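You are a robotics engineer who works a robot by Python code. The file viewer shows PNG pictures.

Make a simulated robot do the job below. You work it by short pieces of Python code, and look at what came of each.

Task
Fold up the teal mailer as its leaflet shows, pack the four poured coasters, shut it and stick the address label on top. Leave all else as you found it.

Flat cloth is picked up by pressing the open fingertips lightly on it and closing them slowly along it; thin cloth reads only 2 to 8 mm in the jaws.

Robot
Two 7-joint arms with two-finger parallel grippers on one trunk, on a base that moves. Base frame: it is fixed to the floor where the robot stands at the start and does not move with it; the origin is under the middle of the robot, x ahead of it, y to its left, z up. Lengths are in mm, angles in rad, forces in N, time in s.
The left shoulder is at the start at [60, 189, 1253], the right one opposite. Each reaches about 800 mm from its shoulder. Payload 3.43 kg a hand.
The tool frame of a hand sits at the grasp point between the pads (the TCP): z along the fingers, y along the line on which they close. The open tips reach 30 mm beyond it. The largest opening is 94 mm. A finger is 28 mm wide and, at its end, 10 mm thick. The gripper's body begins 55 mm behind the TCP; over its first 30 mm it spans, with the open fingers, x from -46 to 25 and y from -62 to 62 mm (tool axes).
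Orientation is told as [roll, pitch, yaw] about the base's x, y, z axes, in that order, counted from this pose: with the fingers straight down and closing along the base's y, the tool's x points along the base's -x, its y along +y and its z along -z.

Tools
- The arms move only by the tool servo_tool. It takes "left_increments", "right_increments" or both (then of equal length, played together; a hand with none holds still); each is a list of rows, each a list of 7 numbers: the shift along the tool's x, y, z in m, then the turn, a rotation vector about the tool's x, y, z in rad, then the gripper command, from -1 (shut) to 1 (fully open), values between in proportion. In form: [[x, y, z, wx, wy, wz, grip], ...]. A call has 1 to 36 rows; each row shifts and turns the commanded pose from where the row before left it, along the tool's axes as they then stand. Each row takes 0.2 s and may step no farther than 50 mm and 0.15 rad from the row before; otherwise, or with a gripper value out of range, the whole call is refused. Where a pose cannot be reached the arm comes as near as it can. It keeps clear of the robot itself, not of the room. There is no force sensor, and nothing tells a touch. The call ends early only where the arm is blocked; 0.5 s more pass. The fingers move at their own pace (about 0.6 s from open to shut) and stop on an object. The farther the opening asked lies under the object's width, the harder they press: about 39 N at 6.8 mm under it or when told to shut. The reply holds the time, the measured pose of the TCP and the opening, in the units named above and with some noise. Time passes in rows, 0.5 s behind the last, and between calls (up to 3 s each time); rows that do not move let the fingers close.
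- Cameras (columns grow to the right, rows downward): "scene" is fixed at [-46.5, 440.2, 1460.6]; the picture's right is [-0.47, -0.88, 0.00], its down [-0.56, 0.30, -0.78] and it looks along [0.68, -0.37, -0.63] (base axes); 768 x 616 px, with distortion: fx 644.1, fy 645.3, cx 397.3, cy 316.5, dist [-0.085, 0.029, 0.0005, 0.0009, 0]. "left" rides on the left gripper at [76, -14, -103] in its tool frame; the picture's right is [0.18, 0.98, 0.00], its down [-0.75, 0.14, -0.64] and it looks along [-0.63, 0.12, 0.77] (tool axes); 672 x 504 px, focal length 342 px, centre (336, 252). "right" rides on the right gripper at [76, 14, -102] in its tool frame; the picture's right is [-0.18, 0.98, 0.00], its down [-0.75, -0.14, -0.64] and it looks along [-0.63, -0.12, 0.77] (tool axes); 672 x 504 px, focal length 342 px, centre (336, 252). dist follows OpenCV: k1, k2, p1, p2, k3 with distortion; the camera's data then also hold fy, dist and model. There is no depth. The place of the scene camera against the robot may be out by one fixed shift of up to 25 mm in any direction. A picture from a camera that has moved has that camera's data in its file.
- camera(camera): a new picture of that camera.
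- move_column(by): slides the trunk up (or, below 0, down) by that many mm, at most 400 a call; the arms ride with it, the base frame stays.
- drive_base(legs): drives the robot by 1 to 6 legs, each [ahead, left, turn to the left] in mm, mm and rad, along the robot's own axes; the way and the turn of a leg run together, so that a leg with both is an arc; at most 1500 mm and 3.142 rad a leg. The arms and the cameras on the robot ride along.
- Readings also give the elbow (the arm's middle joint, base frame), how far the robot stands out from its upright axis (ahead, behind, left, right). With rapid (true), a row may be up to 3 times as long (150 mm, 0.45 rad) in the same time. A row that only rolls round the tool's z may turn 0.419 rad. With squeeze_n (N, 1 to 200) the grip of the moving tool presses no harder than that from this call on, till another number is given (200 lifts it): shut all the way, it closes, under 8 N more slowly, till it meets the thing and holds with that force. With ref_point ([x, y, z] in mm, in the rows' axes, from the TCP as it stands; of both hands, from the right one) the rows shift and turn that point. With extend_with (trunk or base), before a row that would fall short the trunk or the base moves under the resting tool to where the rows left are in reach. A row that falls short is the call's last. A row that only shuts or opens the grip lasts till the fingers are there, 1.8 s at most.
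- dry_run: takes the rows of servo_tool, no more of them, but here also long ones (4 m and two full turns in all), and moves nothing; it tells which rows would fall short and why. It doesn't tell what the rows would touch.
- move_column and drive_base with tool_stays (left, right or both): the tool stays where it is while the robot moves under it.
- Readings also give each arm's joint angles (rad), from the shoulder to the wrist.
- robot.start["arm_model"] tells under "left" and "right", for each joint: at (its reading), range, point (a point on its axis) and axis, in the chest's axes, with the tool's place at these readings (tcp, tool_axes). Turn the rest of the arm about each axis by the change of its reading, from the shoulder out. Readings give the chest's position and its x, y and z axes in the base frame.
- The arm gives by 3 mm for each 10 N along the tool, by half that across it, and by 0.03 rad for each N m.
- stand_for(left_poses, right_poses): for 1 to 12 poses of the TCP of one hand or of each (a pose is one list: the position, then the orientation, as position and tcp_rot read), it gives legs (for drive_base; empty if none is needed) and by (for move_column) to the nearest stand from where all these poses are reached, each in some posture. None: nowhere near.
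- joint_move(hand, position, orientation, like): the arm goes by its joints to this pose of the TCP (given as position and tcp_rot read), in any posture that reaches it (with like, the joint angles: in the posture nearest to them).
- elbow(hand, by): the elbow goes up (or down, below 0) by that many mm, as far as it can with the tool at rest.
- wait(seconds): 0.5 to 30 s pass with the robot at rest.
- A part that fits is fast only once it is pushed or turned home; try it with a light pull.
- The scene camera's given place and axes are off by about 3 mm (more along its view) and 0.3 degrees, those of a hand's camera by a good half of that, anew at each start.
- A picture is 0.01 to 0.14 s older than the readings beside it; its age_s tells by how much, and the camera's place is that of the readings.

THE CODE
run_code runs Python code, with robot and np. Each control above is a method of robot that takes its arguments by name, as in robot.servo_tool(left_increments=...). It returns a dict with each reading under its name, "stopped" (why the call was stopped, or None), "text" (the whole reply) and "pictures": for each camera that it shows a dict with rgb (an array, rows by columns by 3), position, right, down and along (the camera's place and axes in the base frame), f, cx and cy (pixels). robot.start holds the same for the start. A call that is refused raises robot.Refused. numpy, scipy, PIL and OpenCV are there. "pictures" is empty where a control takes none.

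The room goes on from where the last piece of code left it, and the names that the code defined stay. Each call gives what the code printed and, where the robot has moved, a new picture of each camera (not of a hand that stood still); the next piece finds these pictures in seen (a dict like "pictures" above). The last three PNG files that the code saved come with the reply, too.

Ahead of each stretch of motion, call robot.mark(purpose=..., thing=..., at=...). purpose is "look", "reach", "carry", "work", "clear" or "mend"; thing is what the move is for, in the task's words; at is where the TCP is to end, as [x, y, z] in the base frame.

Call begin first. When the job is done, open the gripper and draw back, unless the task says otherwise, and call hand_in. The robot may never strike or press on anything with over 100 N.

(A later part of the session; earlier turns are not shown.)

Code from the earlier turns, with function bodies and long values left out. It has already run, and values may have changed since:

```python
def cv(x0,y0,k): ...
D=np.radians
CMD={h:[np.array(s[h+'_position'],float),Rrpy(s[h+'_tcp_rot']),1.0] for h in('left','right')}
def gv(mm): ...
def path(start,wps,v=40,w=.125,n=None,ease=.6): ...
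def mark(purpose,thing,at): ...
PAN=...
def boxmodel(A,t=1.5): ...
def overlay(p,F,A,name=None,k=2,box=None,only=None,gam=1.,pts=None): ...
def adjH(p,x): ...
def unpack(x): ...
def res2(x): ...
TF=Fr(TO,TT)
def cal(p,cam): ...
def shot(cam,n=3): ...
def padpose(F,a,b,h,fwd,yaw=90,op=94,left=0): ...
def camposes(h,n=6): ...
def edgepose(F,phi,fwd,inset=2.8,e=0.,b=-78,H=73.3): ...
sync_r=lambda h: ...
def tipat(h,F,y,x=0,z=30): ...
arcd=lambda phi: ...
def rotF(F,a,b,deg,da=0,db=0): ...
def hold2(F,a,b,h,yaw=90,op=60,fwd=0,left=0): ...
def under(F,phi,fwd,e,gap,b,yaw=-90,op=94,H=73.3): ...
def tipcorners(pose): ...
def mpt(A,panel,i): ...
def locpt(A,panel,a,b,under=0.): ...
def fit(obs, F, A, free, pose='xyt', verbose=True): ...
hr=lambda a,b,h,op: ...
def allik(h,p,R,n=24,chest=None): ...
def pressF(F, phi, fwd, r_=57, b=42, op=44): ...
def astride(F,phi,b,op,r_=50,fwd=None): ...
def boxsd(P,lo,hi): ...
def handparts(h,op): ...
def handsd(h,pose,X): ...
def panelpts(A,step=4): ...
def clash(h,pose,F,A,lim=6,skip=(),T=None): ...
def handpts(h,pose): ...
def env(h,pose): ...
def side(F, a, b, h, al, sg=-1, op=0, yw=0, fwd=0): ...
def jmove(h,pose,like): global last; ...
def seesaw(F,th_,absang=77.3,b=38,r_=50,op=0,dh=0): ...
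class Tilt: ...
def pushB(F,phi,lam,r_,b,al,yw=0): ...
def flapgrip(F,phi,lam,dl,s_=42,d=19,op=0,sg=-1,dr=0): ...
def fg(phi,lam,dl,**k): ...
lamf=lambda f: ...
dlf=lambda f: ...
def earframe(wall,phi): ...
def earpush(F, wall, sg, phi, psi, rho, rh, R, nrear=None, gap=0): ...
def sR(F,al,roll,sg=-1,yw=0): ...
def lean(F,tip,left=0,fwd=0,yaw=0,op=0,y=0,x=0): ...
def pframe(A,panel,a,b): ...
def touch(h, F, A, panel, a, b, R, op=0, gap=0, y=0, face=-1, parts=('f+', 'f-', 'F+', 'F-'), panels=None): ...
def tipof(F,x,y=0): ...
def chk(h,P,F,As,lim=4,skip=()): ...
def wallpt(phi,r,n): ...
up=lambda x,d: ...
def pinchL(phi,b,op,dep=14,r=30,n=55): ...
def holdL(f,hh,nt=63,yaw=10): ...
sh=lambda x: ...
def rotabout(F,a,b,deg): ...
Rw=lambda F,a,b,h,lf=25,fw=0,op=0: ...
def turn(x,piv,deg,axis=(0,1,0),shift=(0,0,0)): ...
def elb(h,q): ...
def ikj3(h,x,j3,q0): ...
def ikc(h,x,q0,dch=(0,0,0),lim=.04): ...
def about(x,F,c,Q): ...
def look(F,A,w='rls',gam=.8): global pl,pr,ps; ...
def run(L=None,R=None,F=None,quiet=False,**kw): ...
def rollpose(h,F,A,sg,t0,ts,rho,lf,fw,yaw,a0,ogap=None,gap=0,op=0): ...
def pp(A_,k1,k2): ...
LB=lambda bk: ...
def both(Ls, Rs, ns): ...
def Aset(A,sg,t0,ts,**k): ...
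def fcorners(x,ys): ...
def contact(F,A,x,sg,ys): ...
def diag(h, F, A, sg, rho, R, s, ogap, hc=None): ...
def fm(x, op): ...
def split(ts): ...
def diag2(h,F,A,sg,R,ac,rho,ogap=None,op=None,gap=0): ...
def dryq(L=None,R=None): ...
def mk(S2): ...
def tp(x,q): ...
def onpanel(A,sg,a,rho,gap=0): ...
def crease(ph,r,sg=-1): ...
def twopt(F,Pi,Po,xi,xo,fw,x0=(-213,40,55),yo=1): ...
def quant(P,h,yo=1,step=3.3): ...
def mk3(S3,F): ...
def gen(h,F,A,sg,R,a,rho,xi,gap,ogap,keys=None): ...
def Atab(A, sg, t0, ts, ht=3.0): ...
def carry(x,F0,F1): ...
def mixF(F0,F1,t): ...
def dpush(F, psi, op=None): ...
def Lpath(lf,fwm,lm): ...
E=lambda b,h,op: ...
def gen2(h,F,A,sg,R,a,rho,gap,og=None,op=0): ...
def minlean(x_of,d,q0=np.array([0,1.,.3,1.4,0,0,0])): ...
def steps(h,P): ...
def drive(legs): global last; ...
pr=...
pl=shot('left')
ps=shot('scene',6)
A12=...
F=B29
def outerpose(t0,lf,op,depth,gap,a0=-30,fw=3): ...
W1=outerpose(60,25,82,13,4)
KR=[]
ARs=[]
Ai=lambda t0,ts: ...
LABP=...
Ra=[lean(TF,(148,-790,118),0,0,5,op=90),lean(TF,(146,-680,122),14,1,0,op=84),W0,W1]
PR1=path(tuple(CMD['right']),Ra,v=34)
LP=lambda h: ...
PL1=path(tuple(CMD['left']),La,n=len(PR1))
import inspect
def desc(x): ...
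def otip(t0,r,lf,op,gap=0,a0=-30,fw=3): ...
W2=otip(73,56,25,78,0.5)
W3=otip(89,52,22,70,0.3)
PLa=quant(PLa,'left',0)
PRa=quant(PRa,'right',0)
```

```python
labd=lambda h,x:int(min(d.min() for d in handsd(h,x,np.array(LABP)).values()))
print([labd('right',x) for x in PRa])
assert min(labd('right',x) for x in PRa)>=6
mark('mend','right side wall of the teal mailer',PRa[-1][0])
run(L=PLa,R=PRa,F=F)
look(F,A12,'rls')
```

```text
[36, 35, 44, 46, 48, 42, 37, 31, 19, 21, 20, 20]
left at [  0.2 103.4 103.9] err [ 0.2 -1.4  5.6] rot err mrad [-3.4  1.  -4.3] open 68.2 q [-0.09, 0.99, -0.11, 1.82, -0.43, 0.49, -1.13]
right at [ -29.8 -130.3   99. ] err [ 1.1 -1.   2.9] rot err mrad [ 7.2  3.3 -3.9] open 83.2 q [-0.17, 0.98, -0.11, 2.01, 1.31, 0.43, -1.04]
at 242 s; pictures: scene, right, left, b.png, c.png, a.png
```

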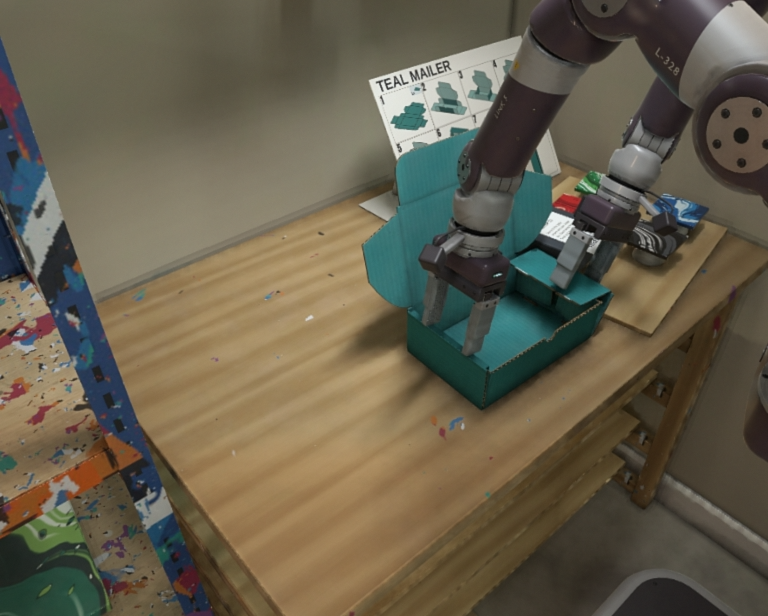

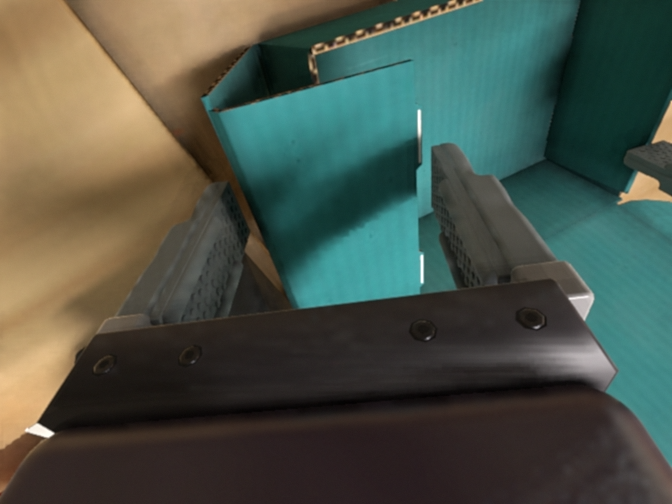

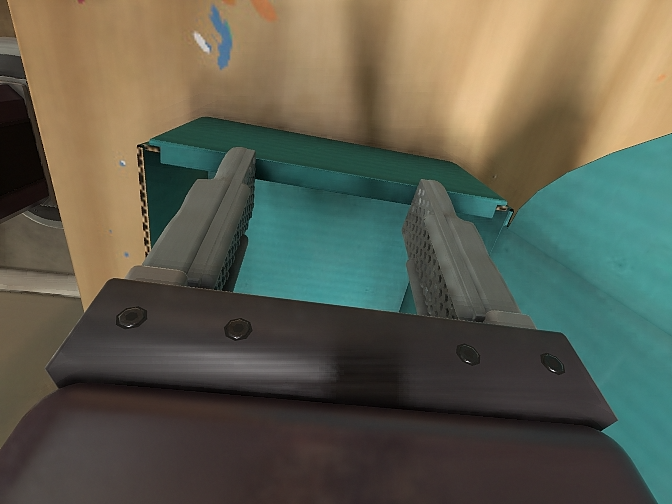

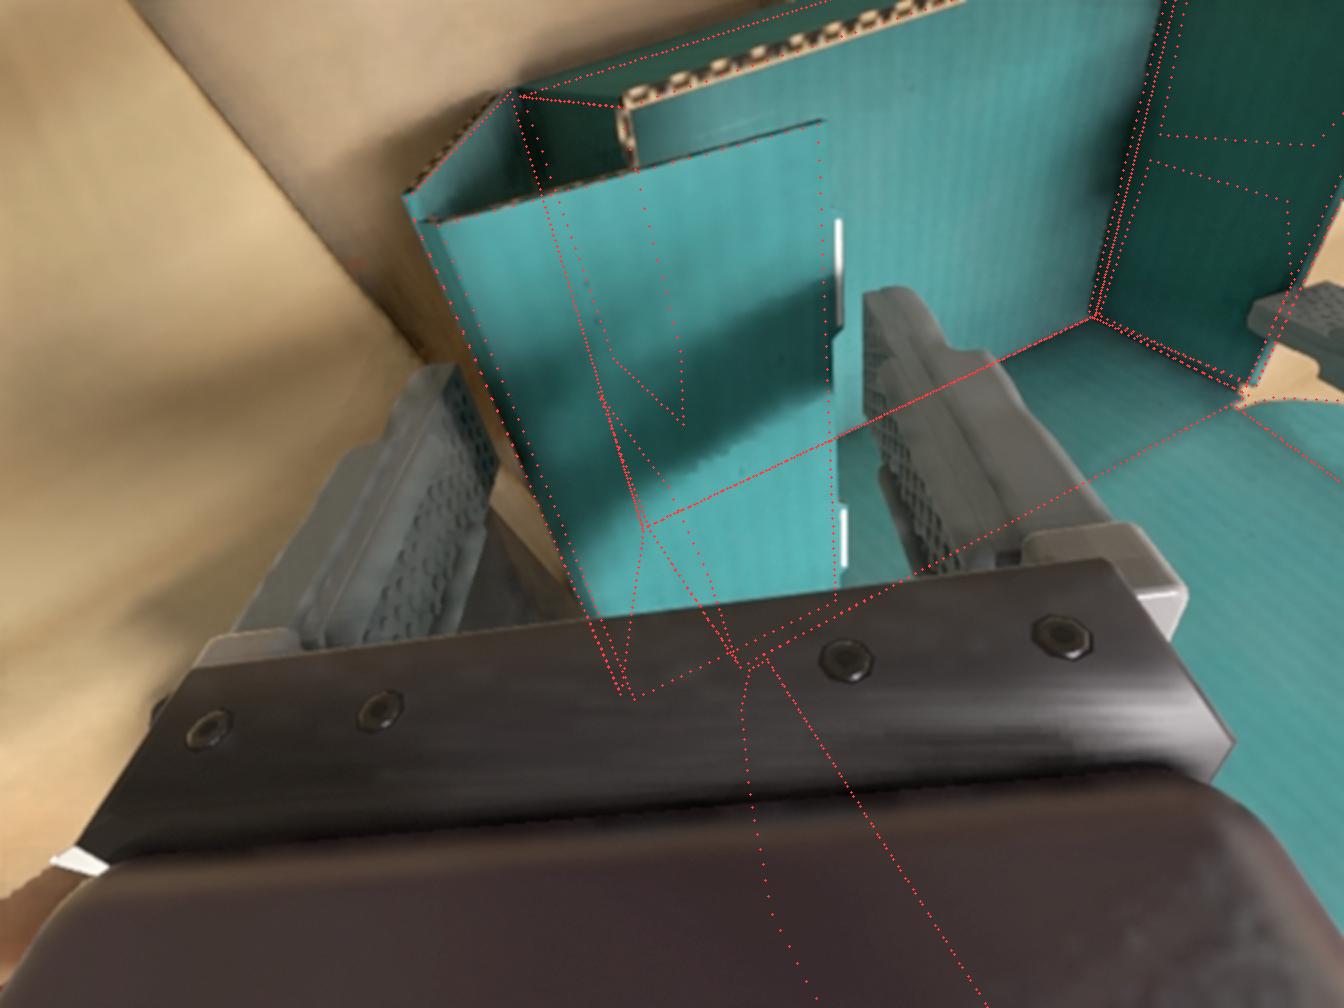

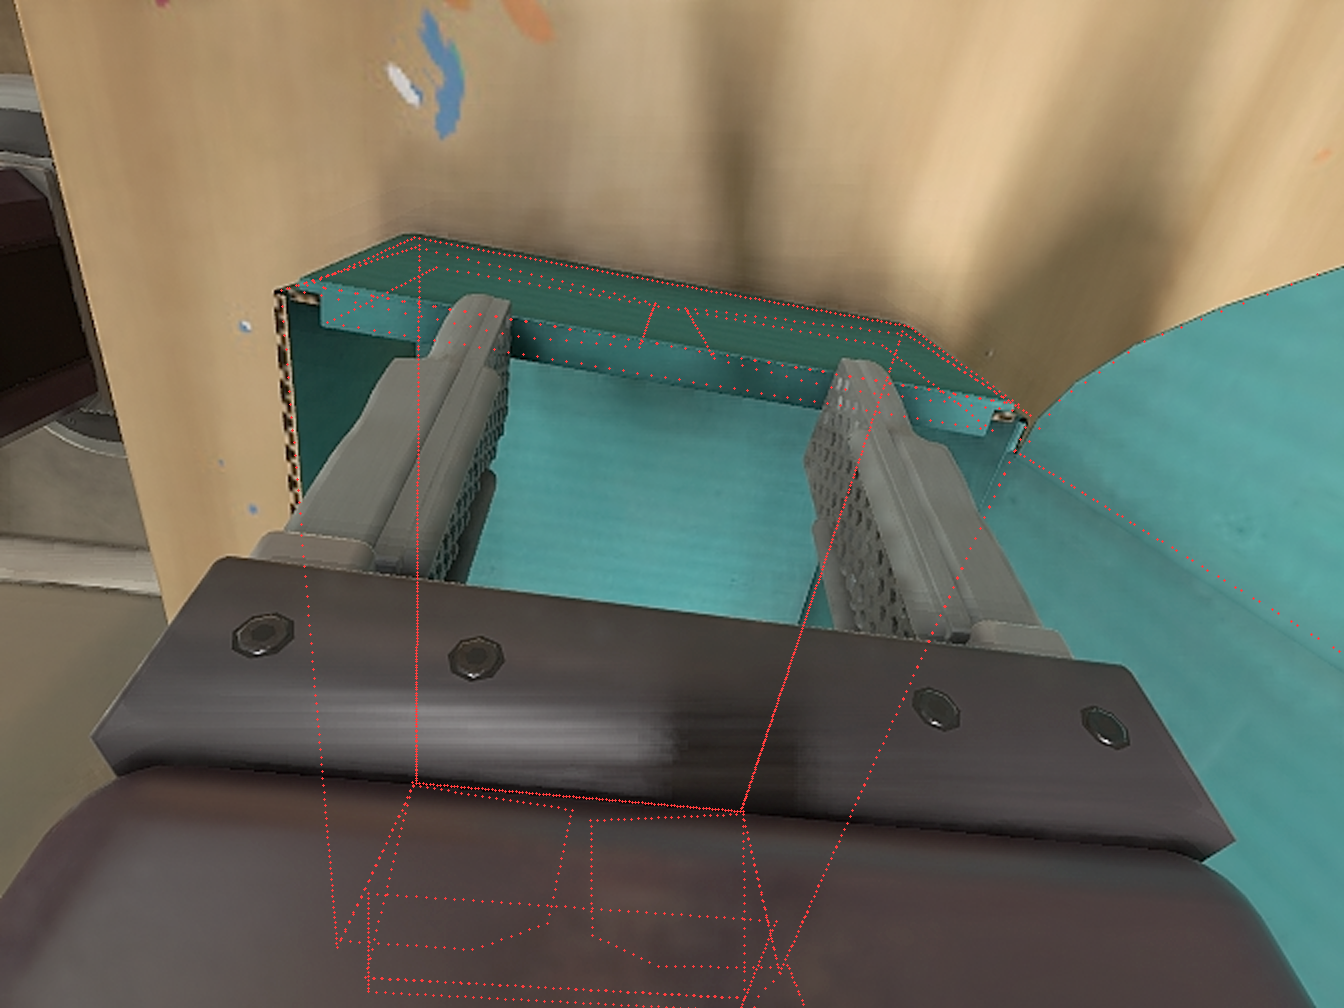

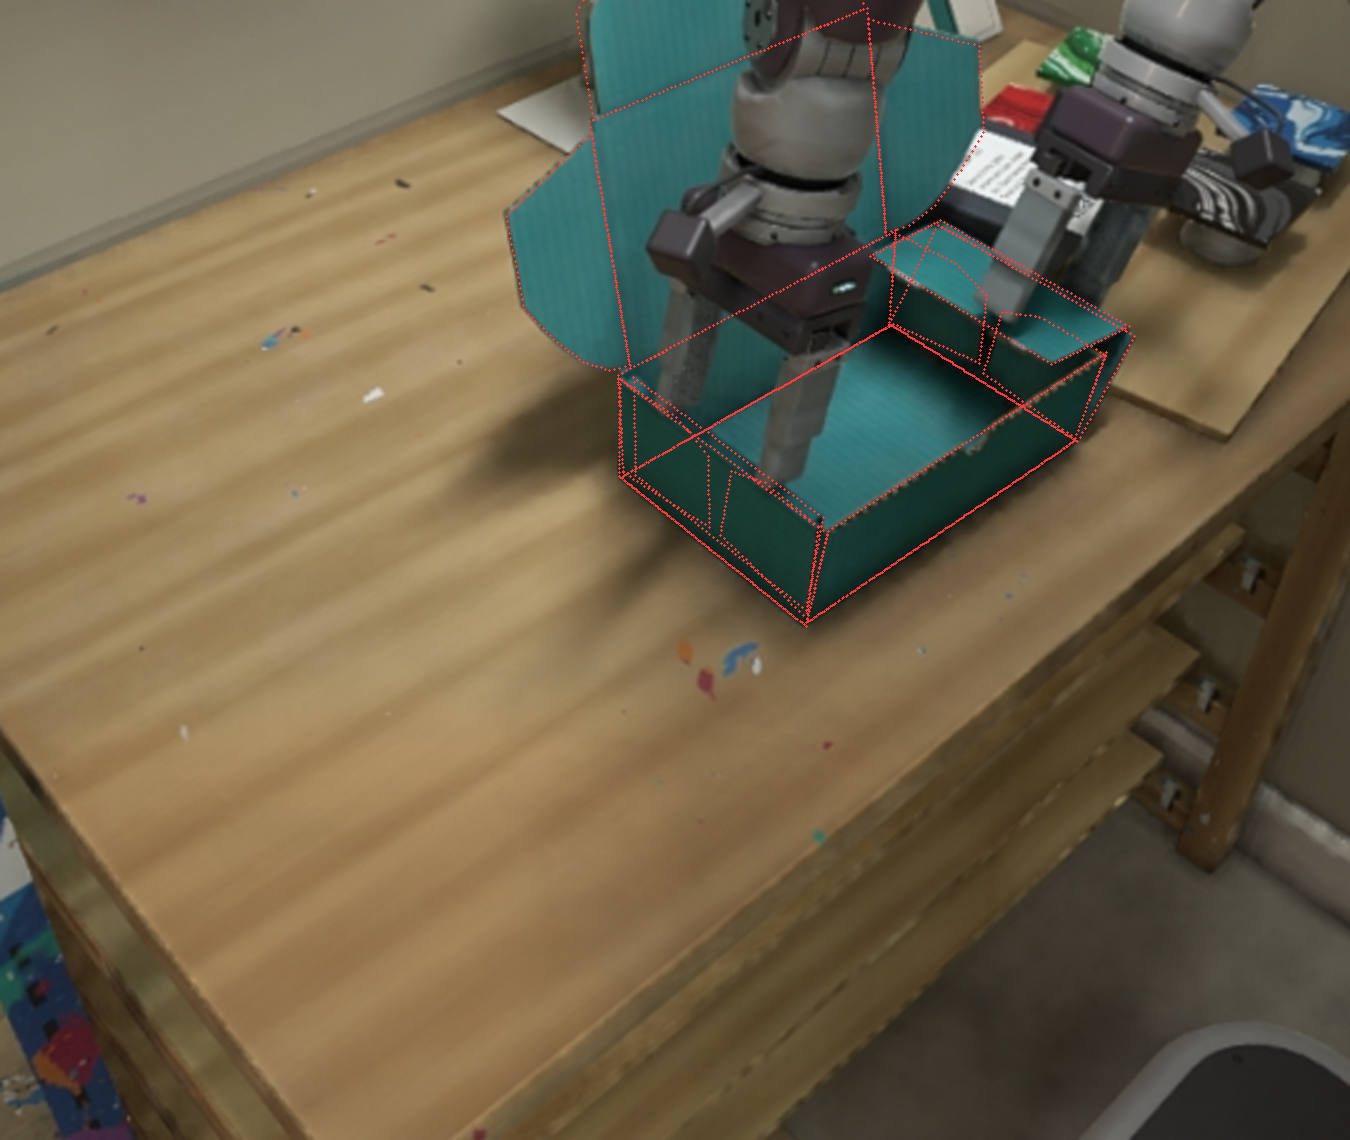

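```python
P=path(tuple(CMD['right']),[W2,W3]+KR,v=12,w=.075)
P=quant(P,'right',1)
for x in P: print(tipof(F,x),round((x[2]+1)*47,1),'outer tip',tp(x,[0,-(x[2]+1)*47/2,29]).round(1),'inner tip',tp(x,[0,(x[2]+1)*47/2,29]).round(1))
print(steps('right',P),dryq(R=P))
```

```text
[ -30. -112.   69.] 82.7 outer tip [ -29.6 -150.1   52.9] inner tip [-29.6 -75.2  87.8]
[ -30. -102.   70.] 78.5 outer tip [ -30.  -137.8   54.5] inner tip [-30.  -66.7  87.6]
[-30. -89.  67.] 72.2 outer tip [ -30.  -122.6   54.3] inner tip [-30.  -56.1  82.3]
[-30. -89.  58.] 65.1 outer tip [ -29.9 -120.1   48. ] inner tip [-30.  -58.8  70. ]
[-30. -92.  43.] 58.0 outer tip [ -30.  -120.2   35.3] inner tip [-30.  -64.6  51.7]
[-30. -94.  36.] 52.2 outer tip [ -29.9 -120.2   31.8] inner tip [-30.  -69.2  43. ]
[-30. -97.  34.] 47.4 outer tip [ -30.  -120.4   31.2] inner tip [-30.  -73.5  37.8]
[-30. -99.  32.] 42.9 outer tip [ -30.  -120.7   31.1] inner tip [-30.  -77.9  33.9]
[ -30. -103.   30.] 42.9 outer tip [ -30.  -124.8   31.2] inner tip [-30.  -82.   30.6]
[ -30. -105.   29.] 39.3 outer tip [ -30.  -125.    31.5] inner tip [-30.  -85.8  28.6]
[ -30. -107.   29.] 39.3 outer tip [ -30.  -126.9   31.8] inner tip [-30.  -87.8  27.7]
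(np.float64(15.1), np.float64(0.077)) OK
at 242 s; pictures: scene
```

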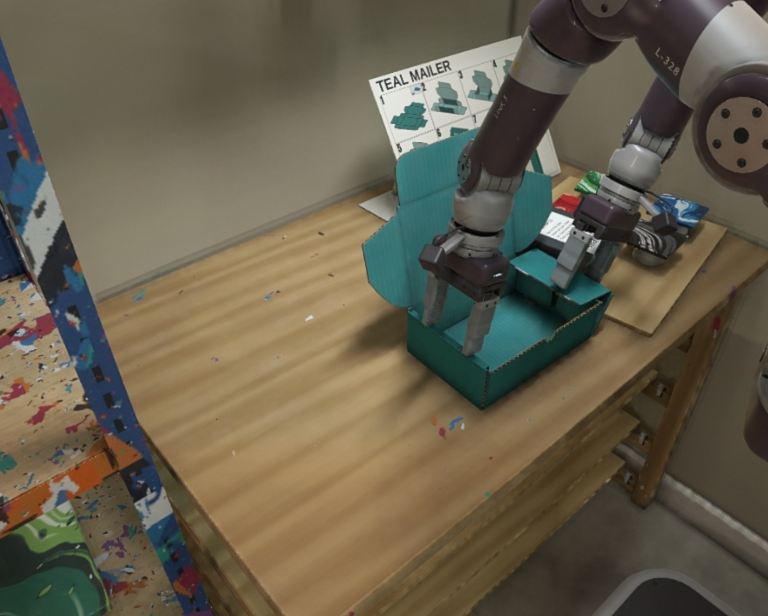

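```python
mark('mend','right side wall of the teal mailer',P[-1][0])
run(R=P,F=F,squeeze_n=40)
look(F,ARs[2],'r')
```

```text
left at [  1.5 103.7 103.3] err [ 1.5 -1.1  5. ] rot err mrad [-1.4 -1.  -6.8] open 68.3 q [-0.09, 0.99, -0.11, 1.83, -0.44, 0.48, -1.12]
right at [ -32.6 -103.8   61.6] err [-0.2  0.5  3.1] rot err mrad [11.1 -0.2 -9.5] open 39.1 q [-0.49, 1.13, -0.21, 1.87, -0.41, 0.34, 0.91]
at 246 s; pictures: scene, right, b.png
```

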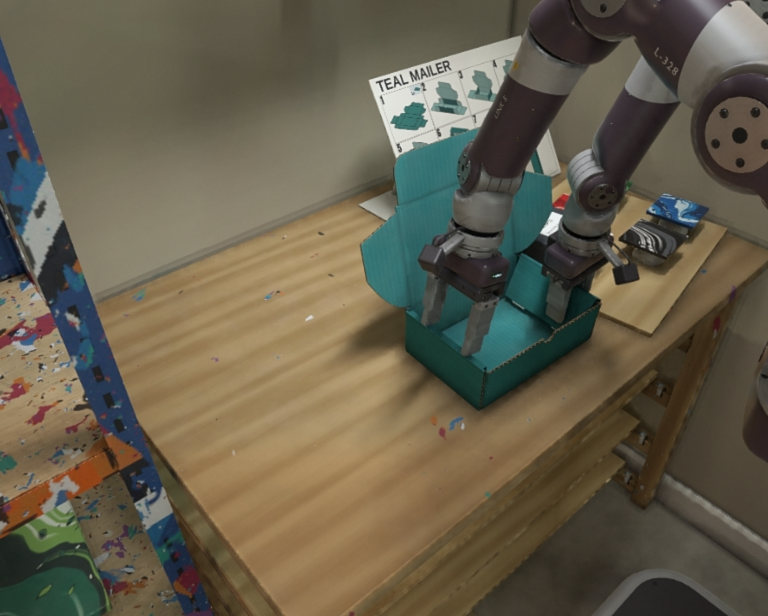

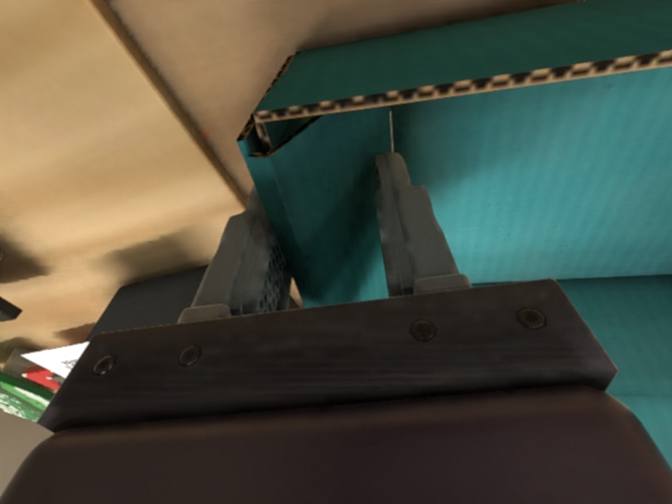

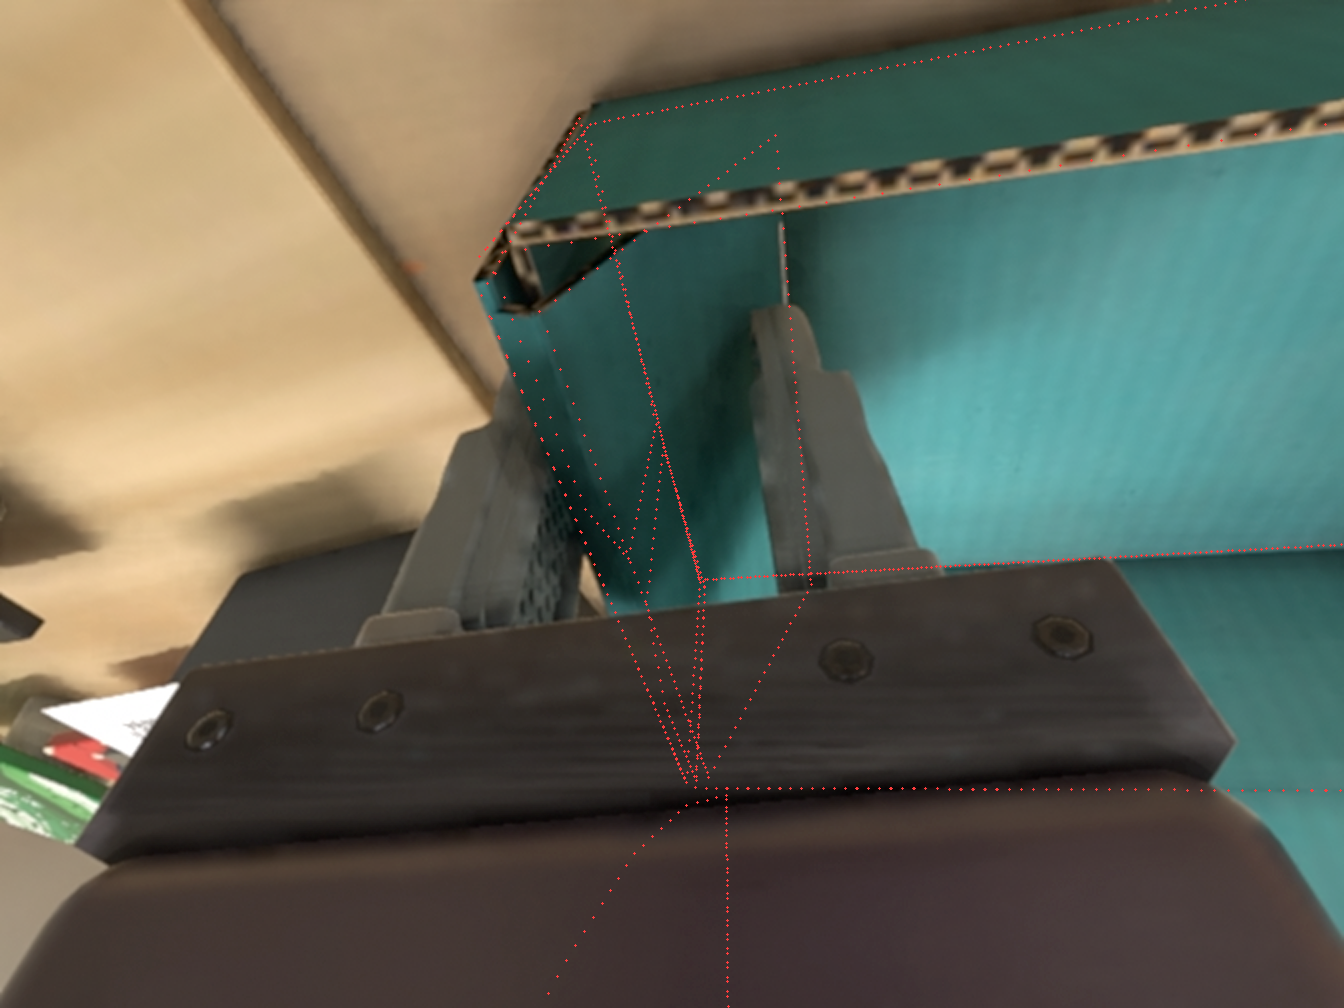

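```python
A_=dict(ARs[2])
overlay(pl,F,A_,'c.png',k=2,gam=.8);overlay(ps,F,A_,'a.png',k=4,box=(380,230,640,430))
overlay(pr,F,None,'b.png',k=5,box=(210,30,450,230),gam=.7)
```

```text
at 246 s; pictures: c.png, a.png, b.png
```

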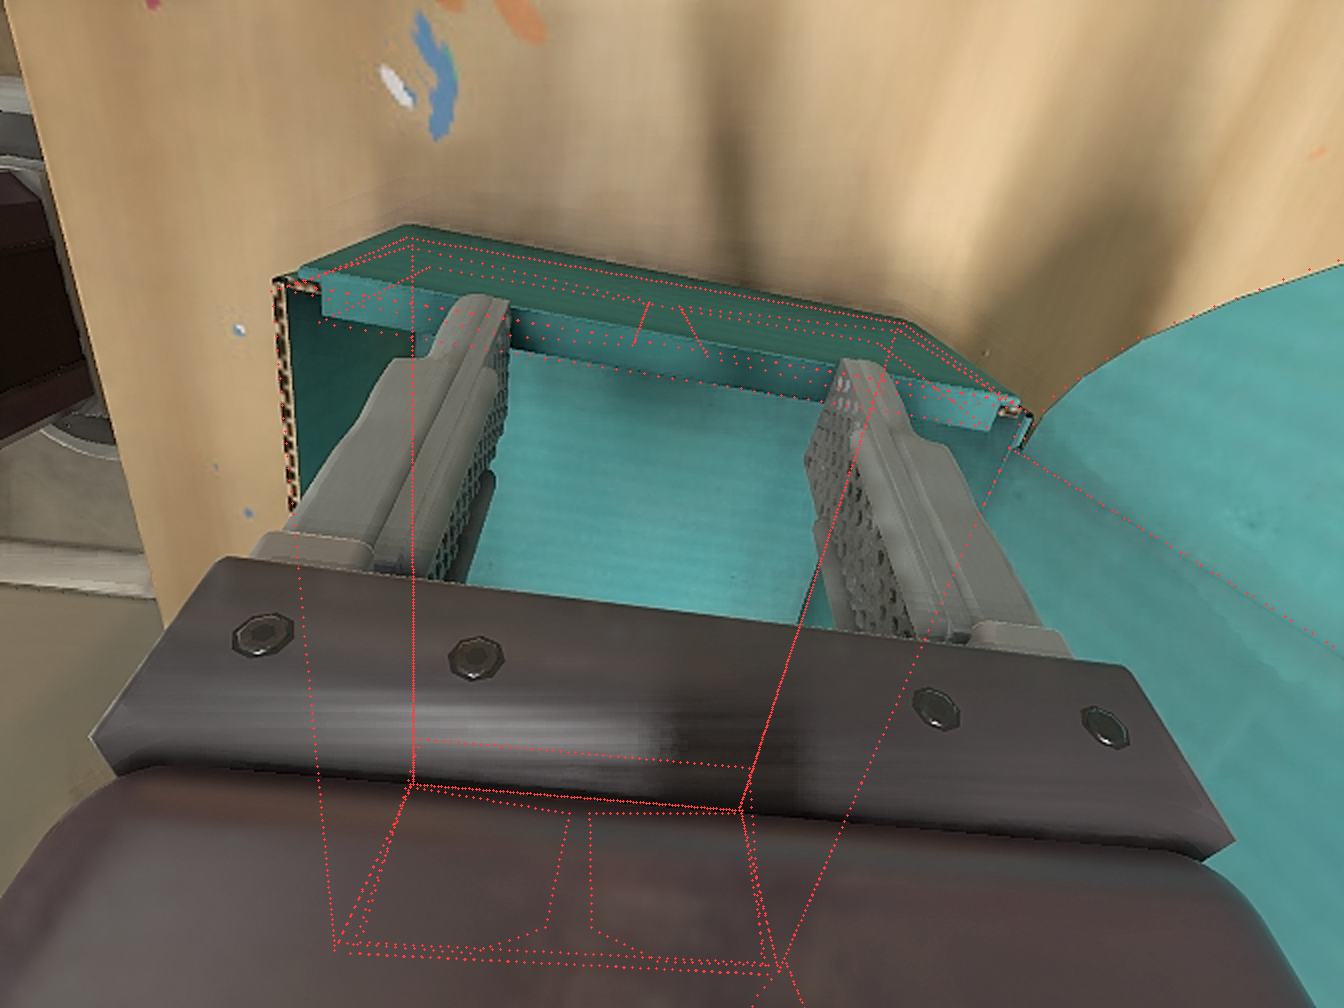

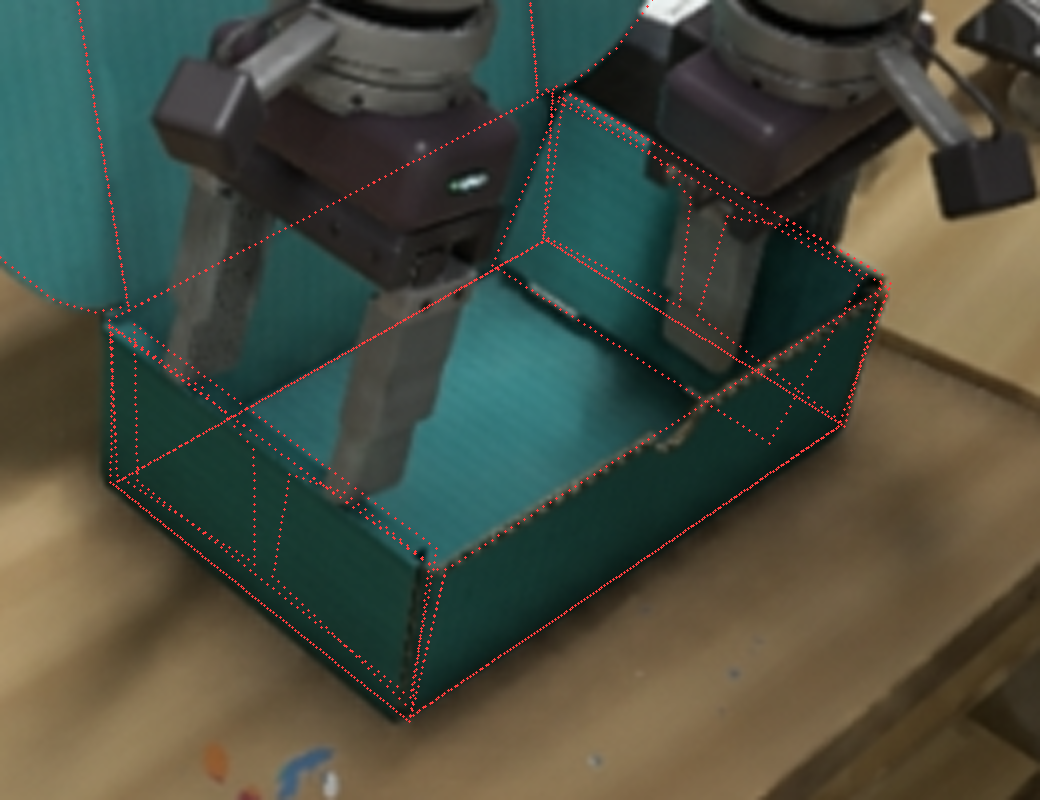

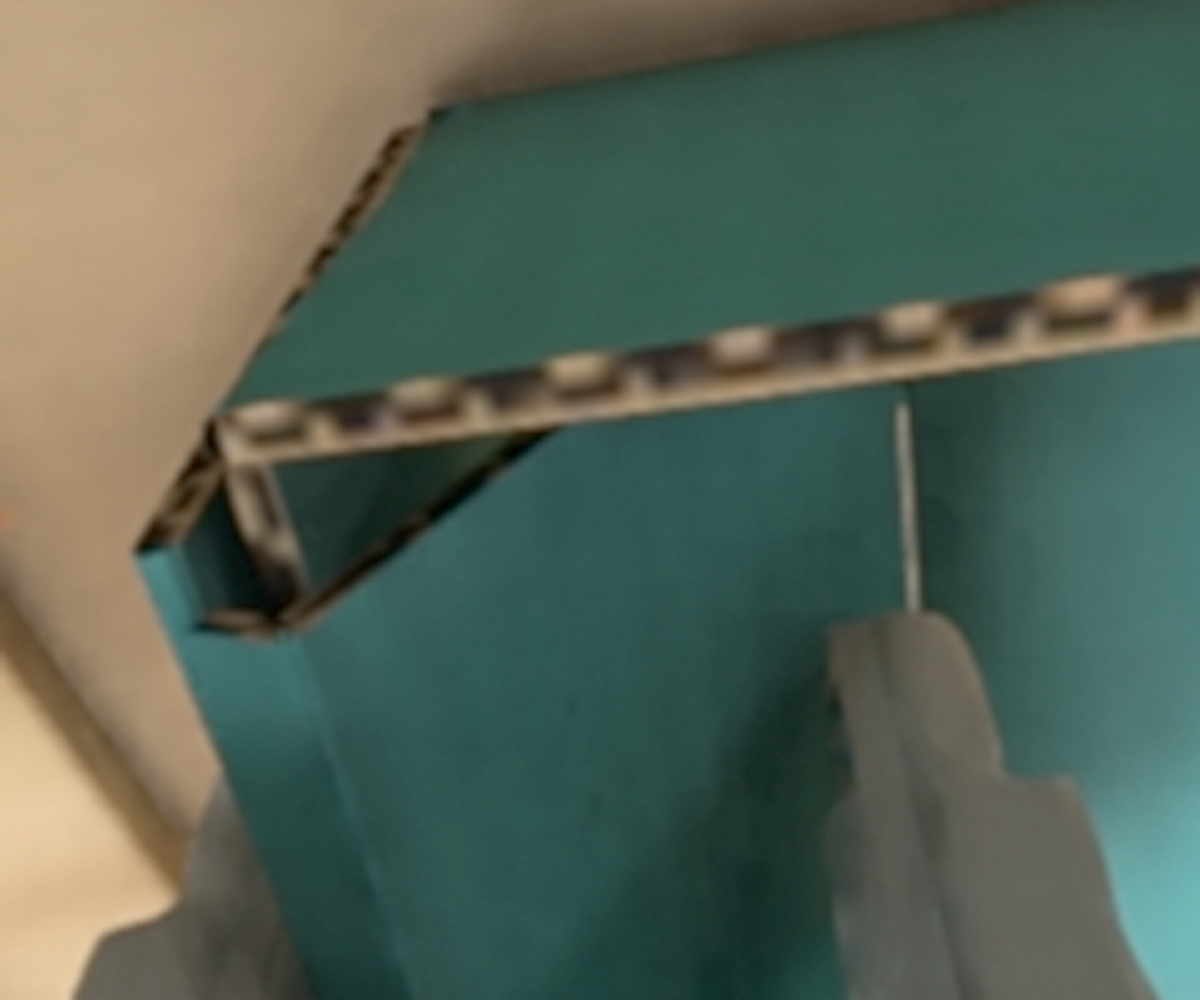

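```python
c5=cv(210,30,5);c4=cv(380,230,4);c2=cv(0,0,2)
obs=[(pr,'front',-76.5,-116,c5(440,118)),(pr,'front',-149.5,-116,c5(235,440)),(pr,'outR',-77.5,-191,c5(158,548)),(pr,'inR',-74,-198,c5(285,625)),
 (pl,'front',-149.5,116,c2(281,284)),(pl,'outL',-77.5,118,c2(409,228)),(pl,'outL',77.5,118,c2(902,322)),(pl,'outL',77.5,191,c2(1015,400)),(pl,'outL',-77.5,191,c2(300,273)),
 (ps,'outL',-77.5,118,c4(396,717)),(ps,'outL',77.5,118,c4(107,482))]
B30,A13=fit(obs,F,A_,['outR','rollR','inR','front'])
print(TF.inv(B30.p(0,0,0)),np.degrees(B30.th-TF.th))
overlay(pr,B30,A13,'b.png',k=3,box=(150,0,600,330),gam=.7)
```

```text
shift [-0.8  1.5 -0. ] rot [-0.   0.  -0.8] {'outR': np.float64(89.1), 'rollR': np.float64(63.4), 'inR': np.float64(61.7), 'front': np.float64(85.4)} res [  1.2   1.2 -10.    2.6   0.5  -1.3  -0.7  -1.   -1.4  -2.6   0.2   0.3
   1.9   0.3   0.7  -0.1   0.7  -0.3   1.6   1.7   0.2  -0.3]
[ 176.2 -475.2    0. ] -2.221701789644974
at 246 s; pictures: b.png
```

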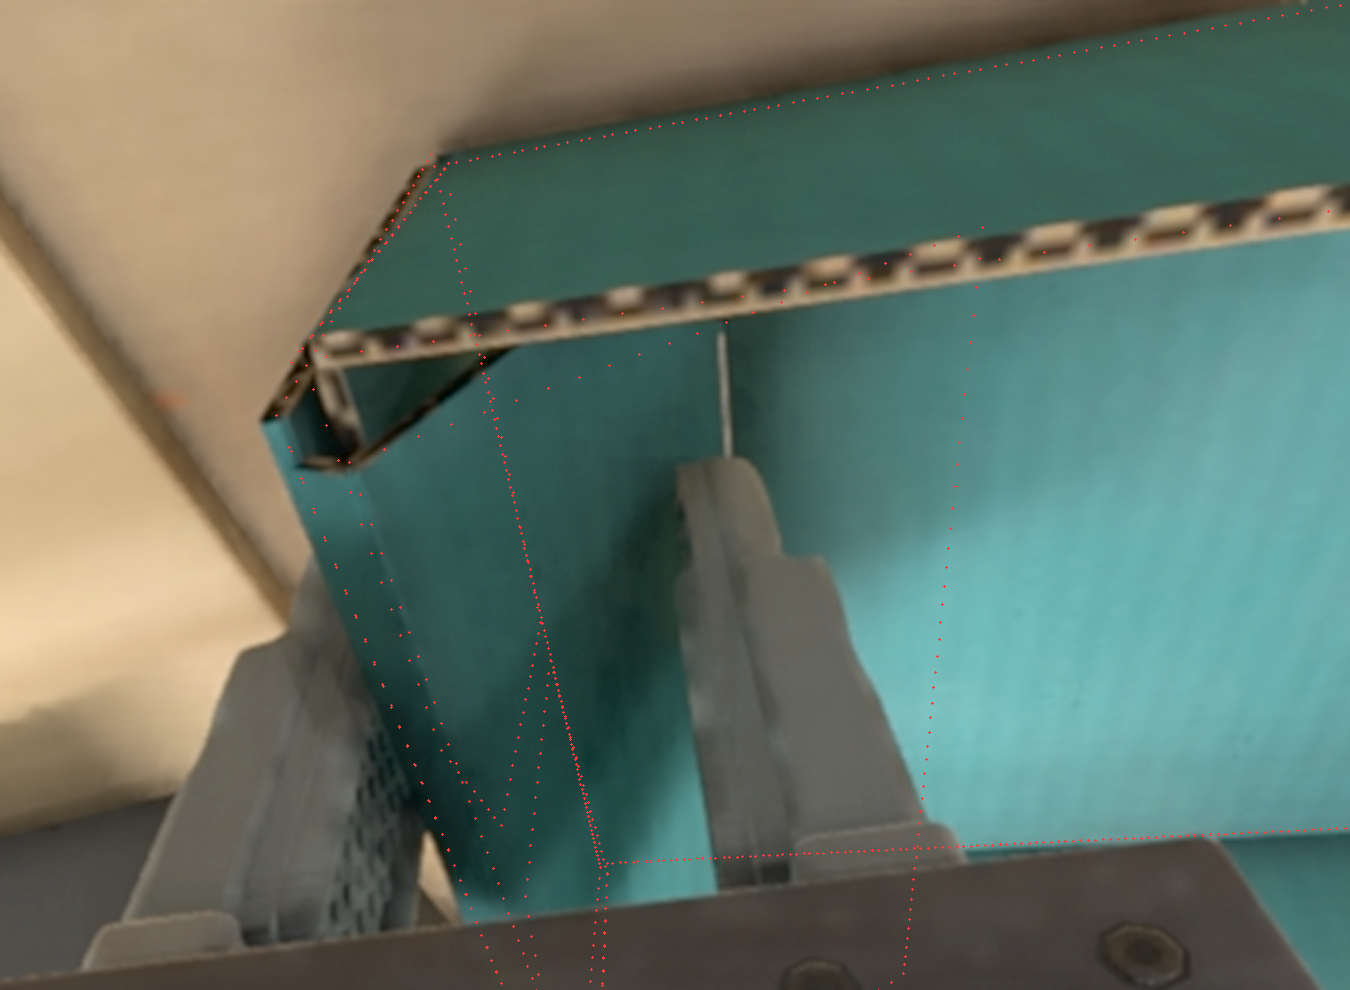

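```python
F=B30
Ks=[lean(F,(-30,-112,28),-9,5,0,op=31),lean(F,(-30,-116.5,28.5),-10,5,0,op=23),lean(F,(-30,-119.5,28.5),-10,5,0,op=9)]
P=path(tuple(CMD['right']),Ks,n=6,ease=.2)
P=quant(P,'right',1)+[Ks[-1]]
for x in P: print(tipof(F,x),round((x[2]+1)*47,1),'outer tip',tp(x,[0,-(x[2]+1)*47/2,29]).round(1),'inner tip',tp(x,[0,(x[2]+1)*47/2,29]).round(1))
print(steps('right',P),dryq(R=P))
mark('mend','right side wall of the teal mailer',P[-1][0])
run(R=P,F=F,squeeze_n=40)
A13={**A12,'outR':90,'rollR':90,'inR':90,'beR':92}
look(F,A13,'r');overlay(ps,F,None,'a.png',k=6,box=(460,230,640,380),gam=.7);overlay(pr,F,None,'c.png',k=5,box=(210,30,450,330),gam=.7)
```

```text
[ -29. -110.   28.] 39.3 outer tip [ -28.4 -129.8   31.7] inner tip [-28.8 -90.8  27.2]
[ -29. -110.   28.] 35.3 outer tip [ -29.3 -127.5   31.3] inner tip [-29.6 -92.5  26.8]
[ -30. -112.   28.] 35.3 outer tip [ -29.8 -129.4   31.6] inner tip [-29.9 -94.4  26.6]
[ -30. -112.   28.] 30.6 outer tip [ -30.1 -127.    31.4] inner tip [-30.1 -96.8  26.6]
[ -30. -116.   28.] 24.0 outer tip [ -30.1 -127.5   31.5] inner tip [ -30.1 -103.8   27.4]
[ -30. -120.   28.] 9.0 outer tip [ -30.1 -123.8   30.3] inner tip [ -30.1 -114.9   28.7]
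[ -30. -120.   28.] 9.0 outer tip [ -30.1 -123.8   30.3] inner tip [ -30.1 -114.9   28.7]
(np.float64(3.6), np.float64(0.014)) OK
left at [  0.5 100.3 103. ] err [ 1.2 -3.   4.7] rot err mrad [ -5.4   0.9 -10.3] open 67.9 q [-0.09, 1.0, -0.11, 1.82, -0.44, 0.48, -1.13]
right at [ -32.7 -111.8   61.7] err [-0.   2.5  3.8] rot err mrad [49.   0.3 -9.6] open 15.5 q [-0.5, 1.13, -0.2, 1.87, -0.46, 0.37, 0.98]
at 248 s; pictures: scene, right, b.png, a.png, c.png
```

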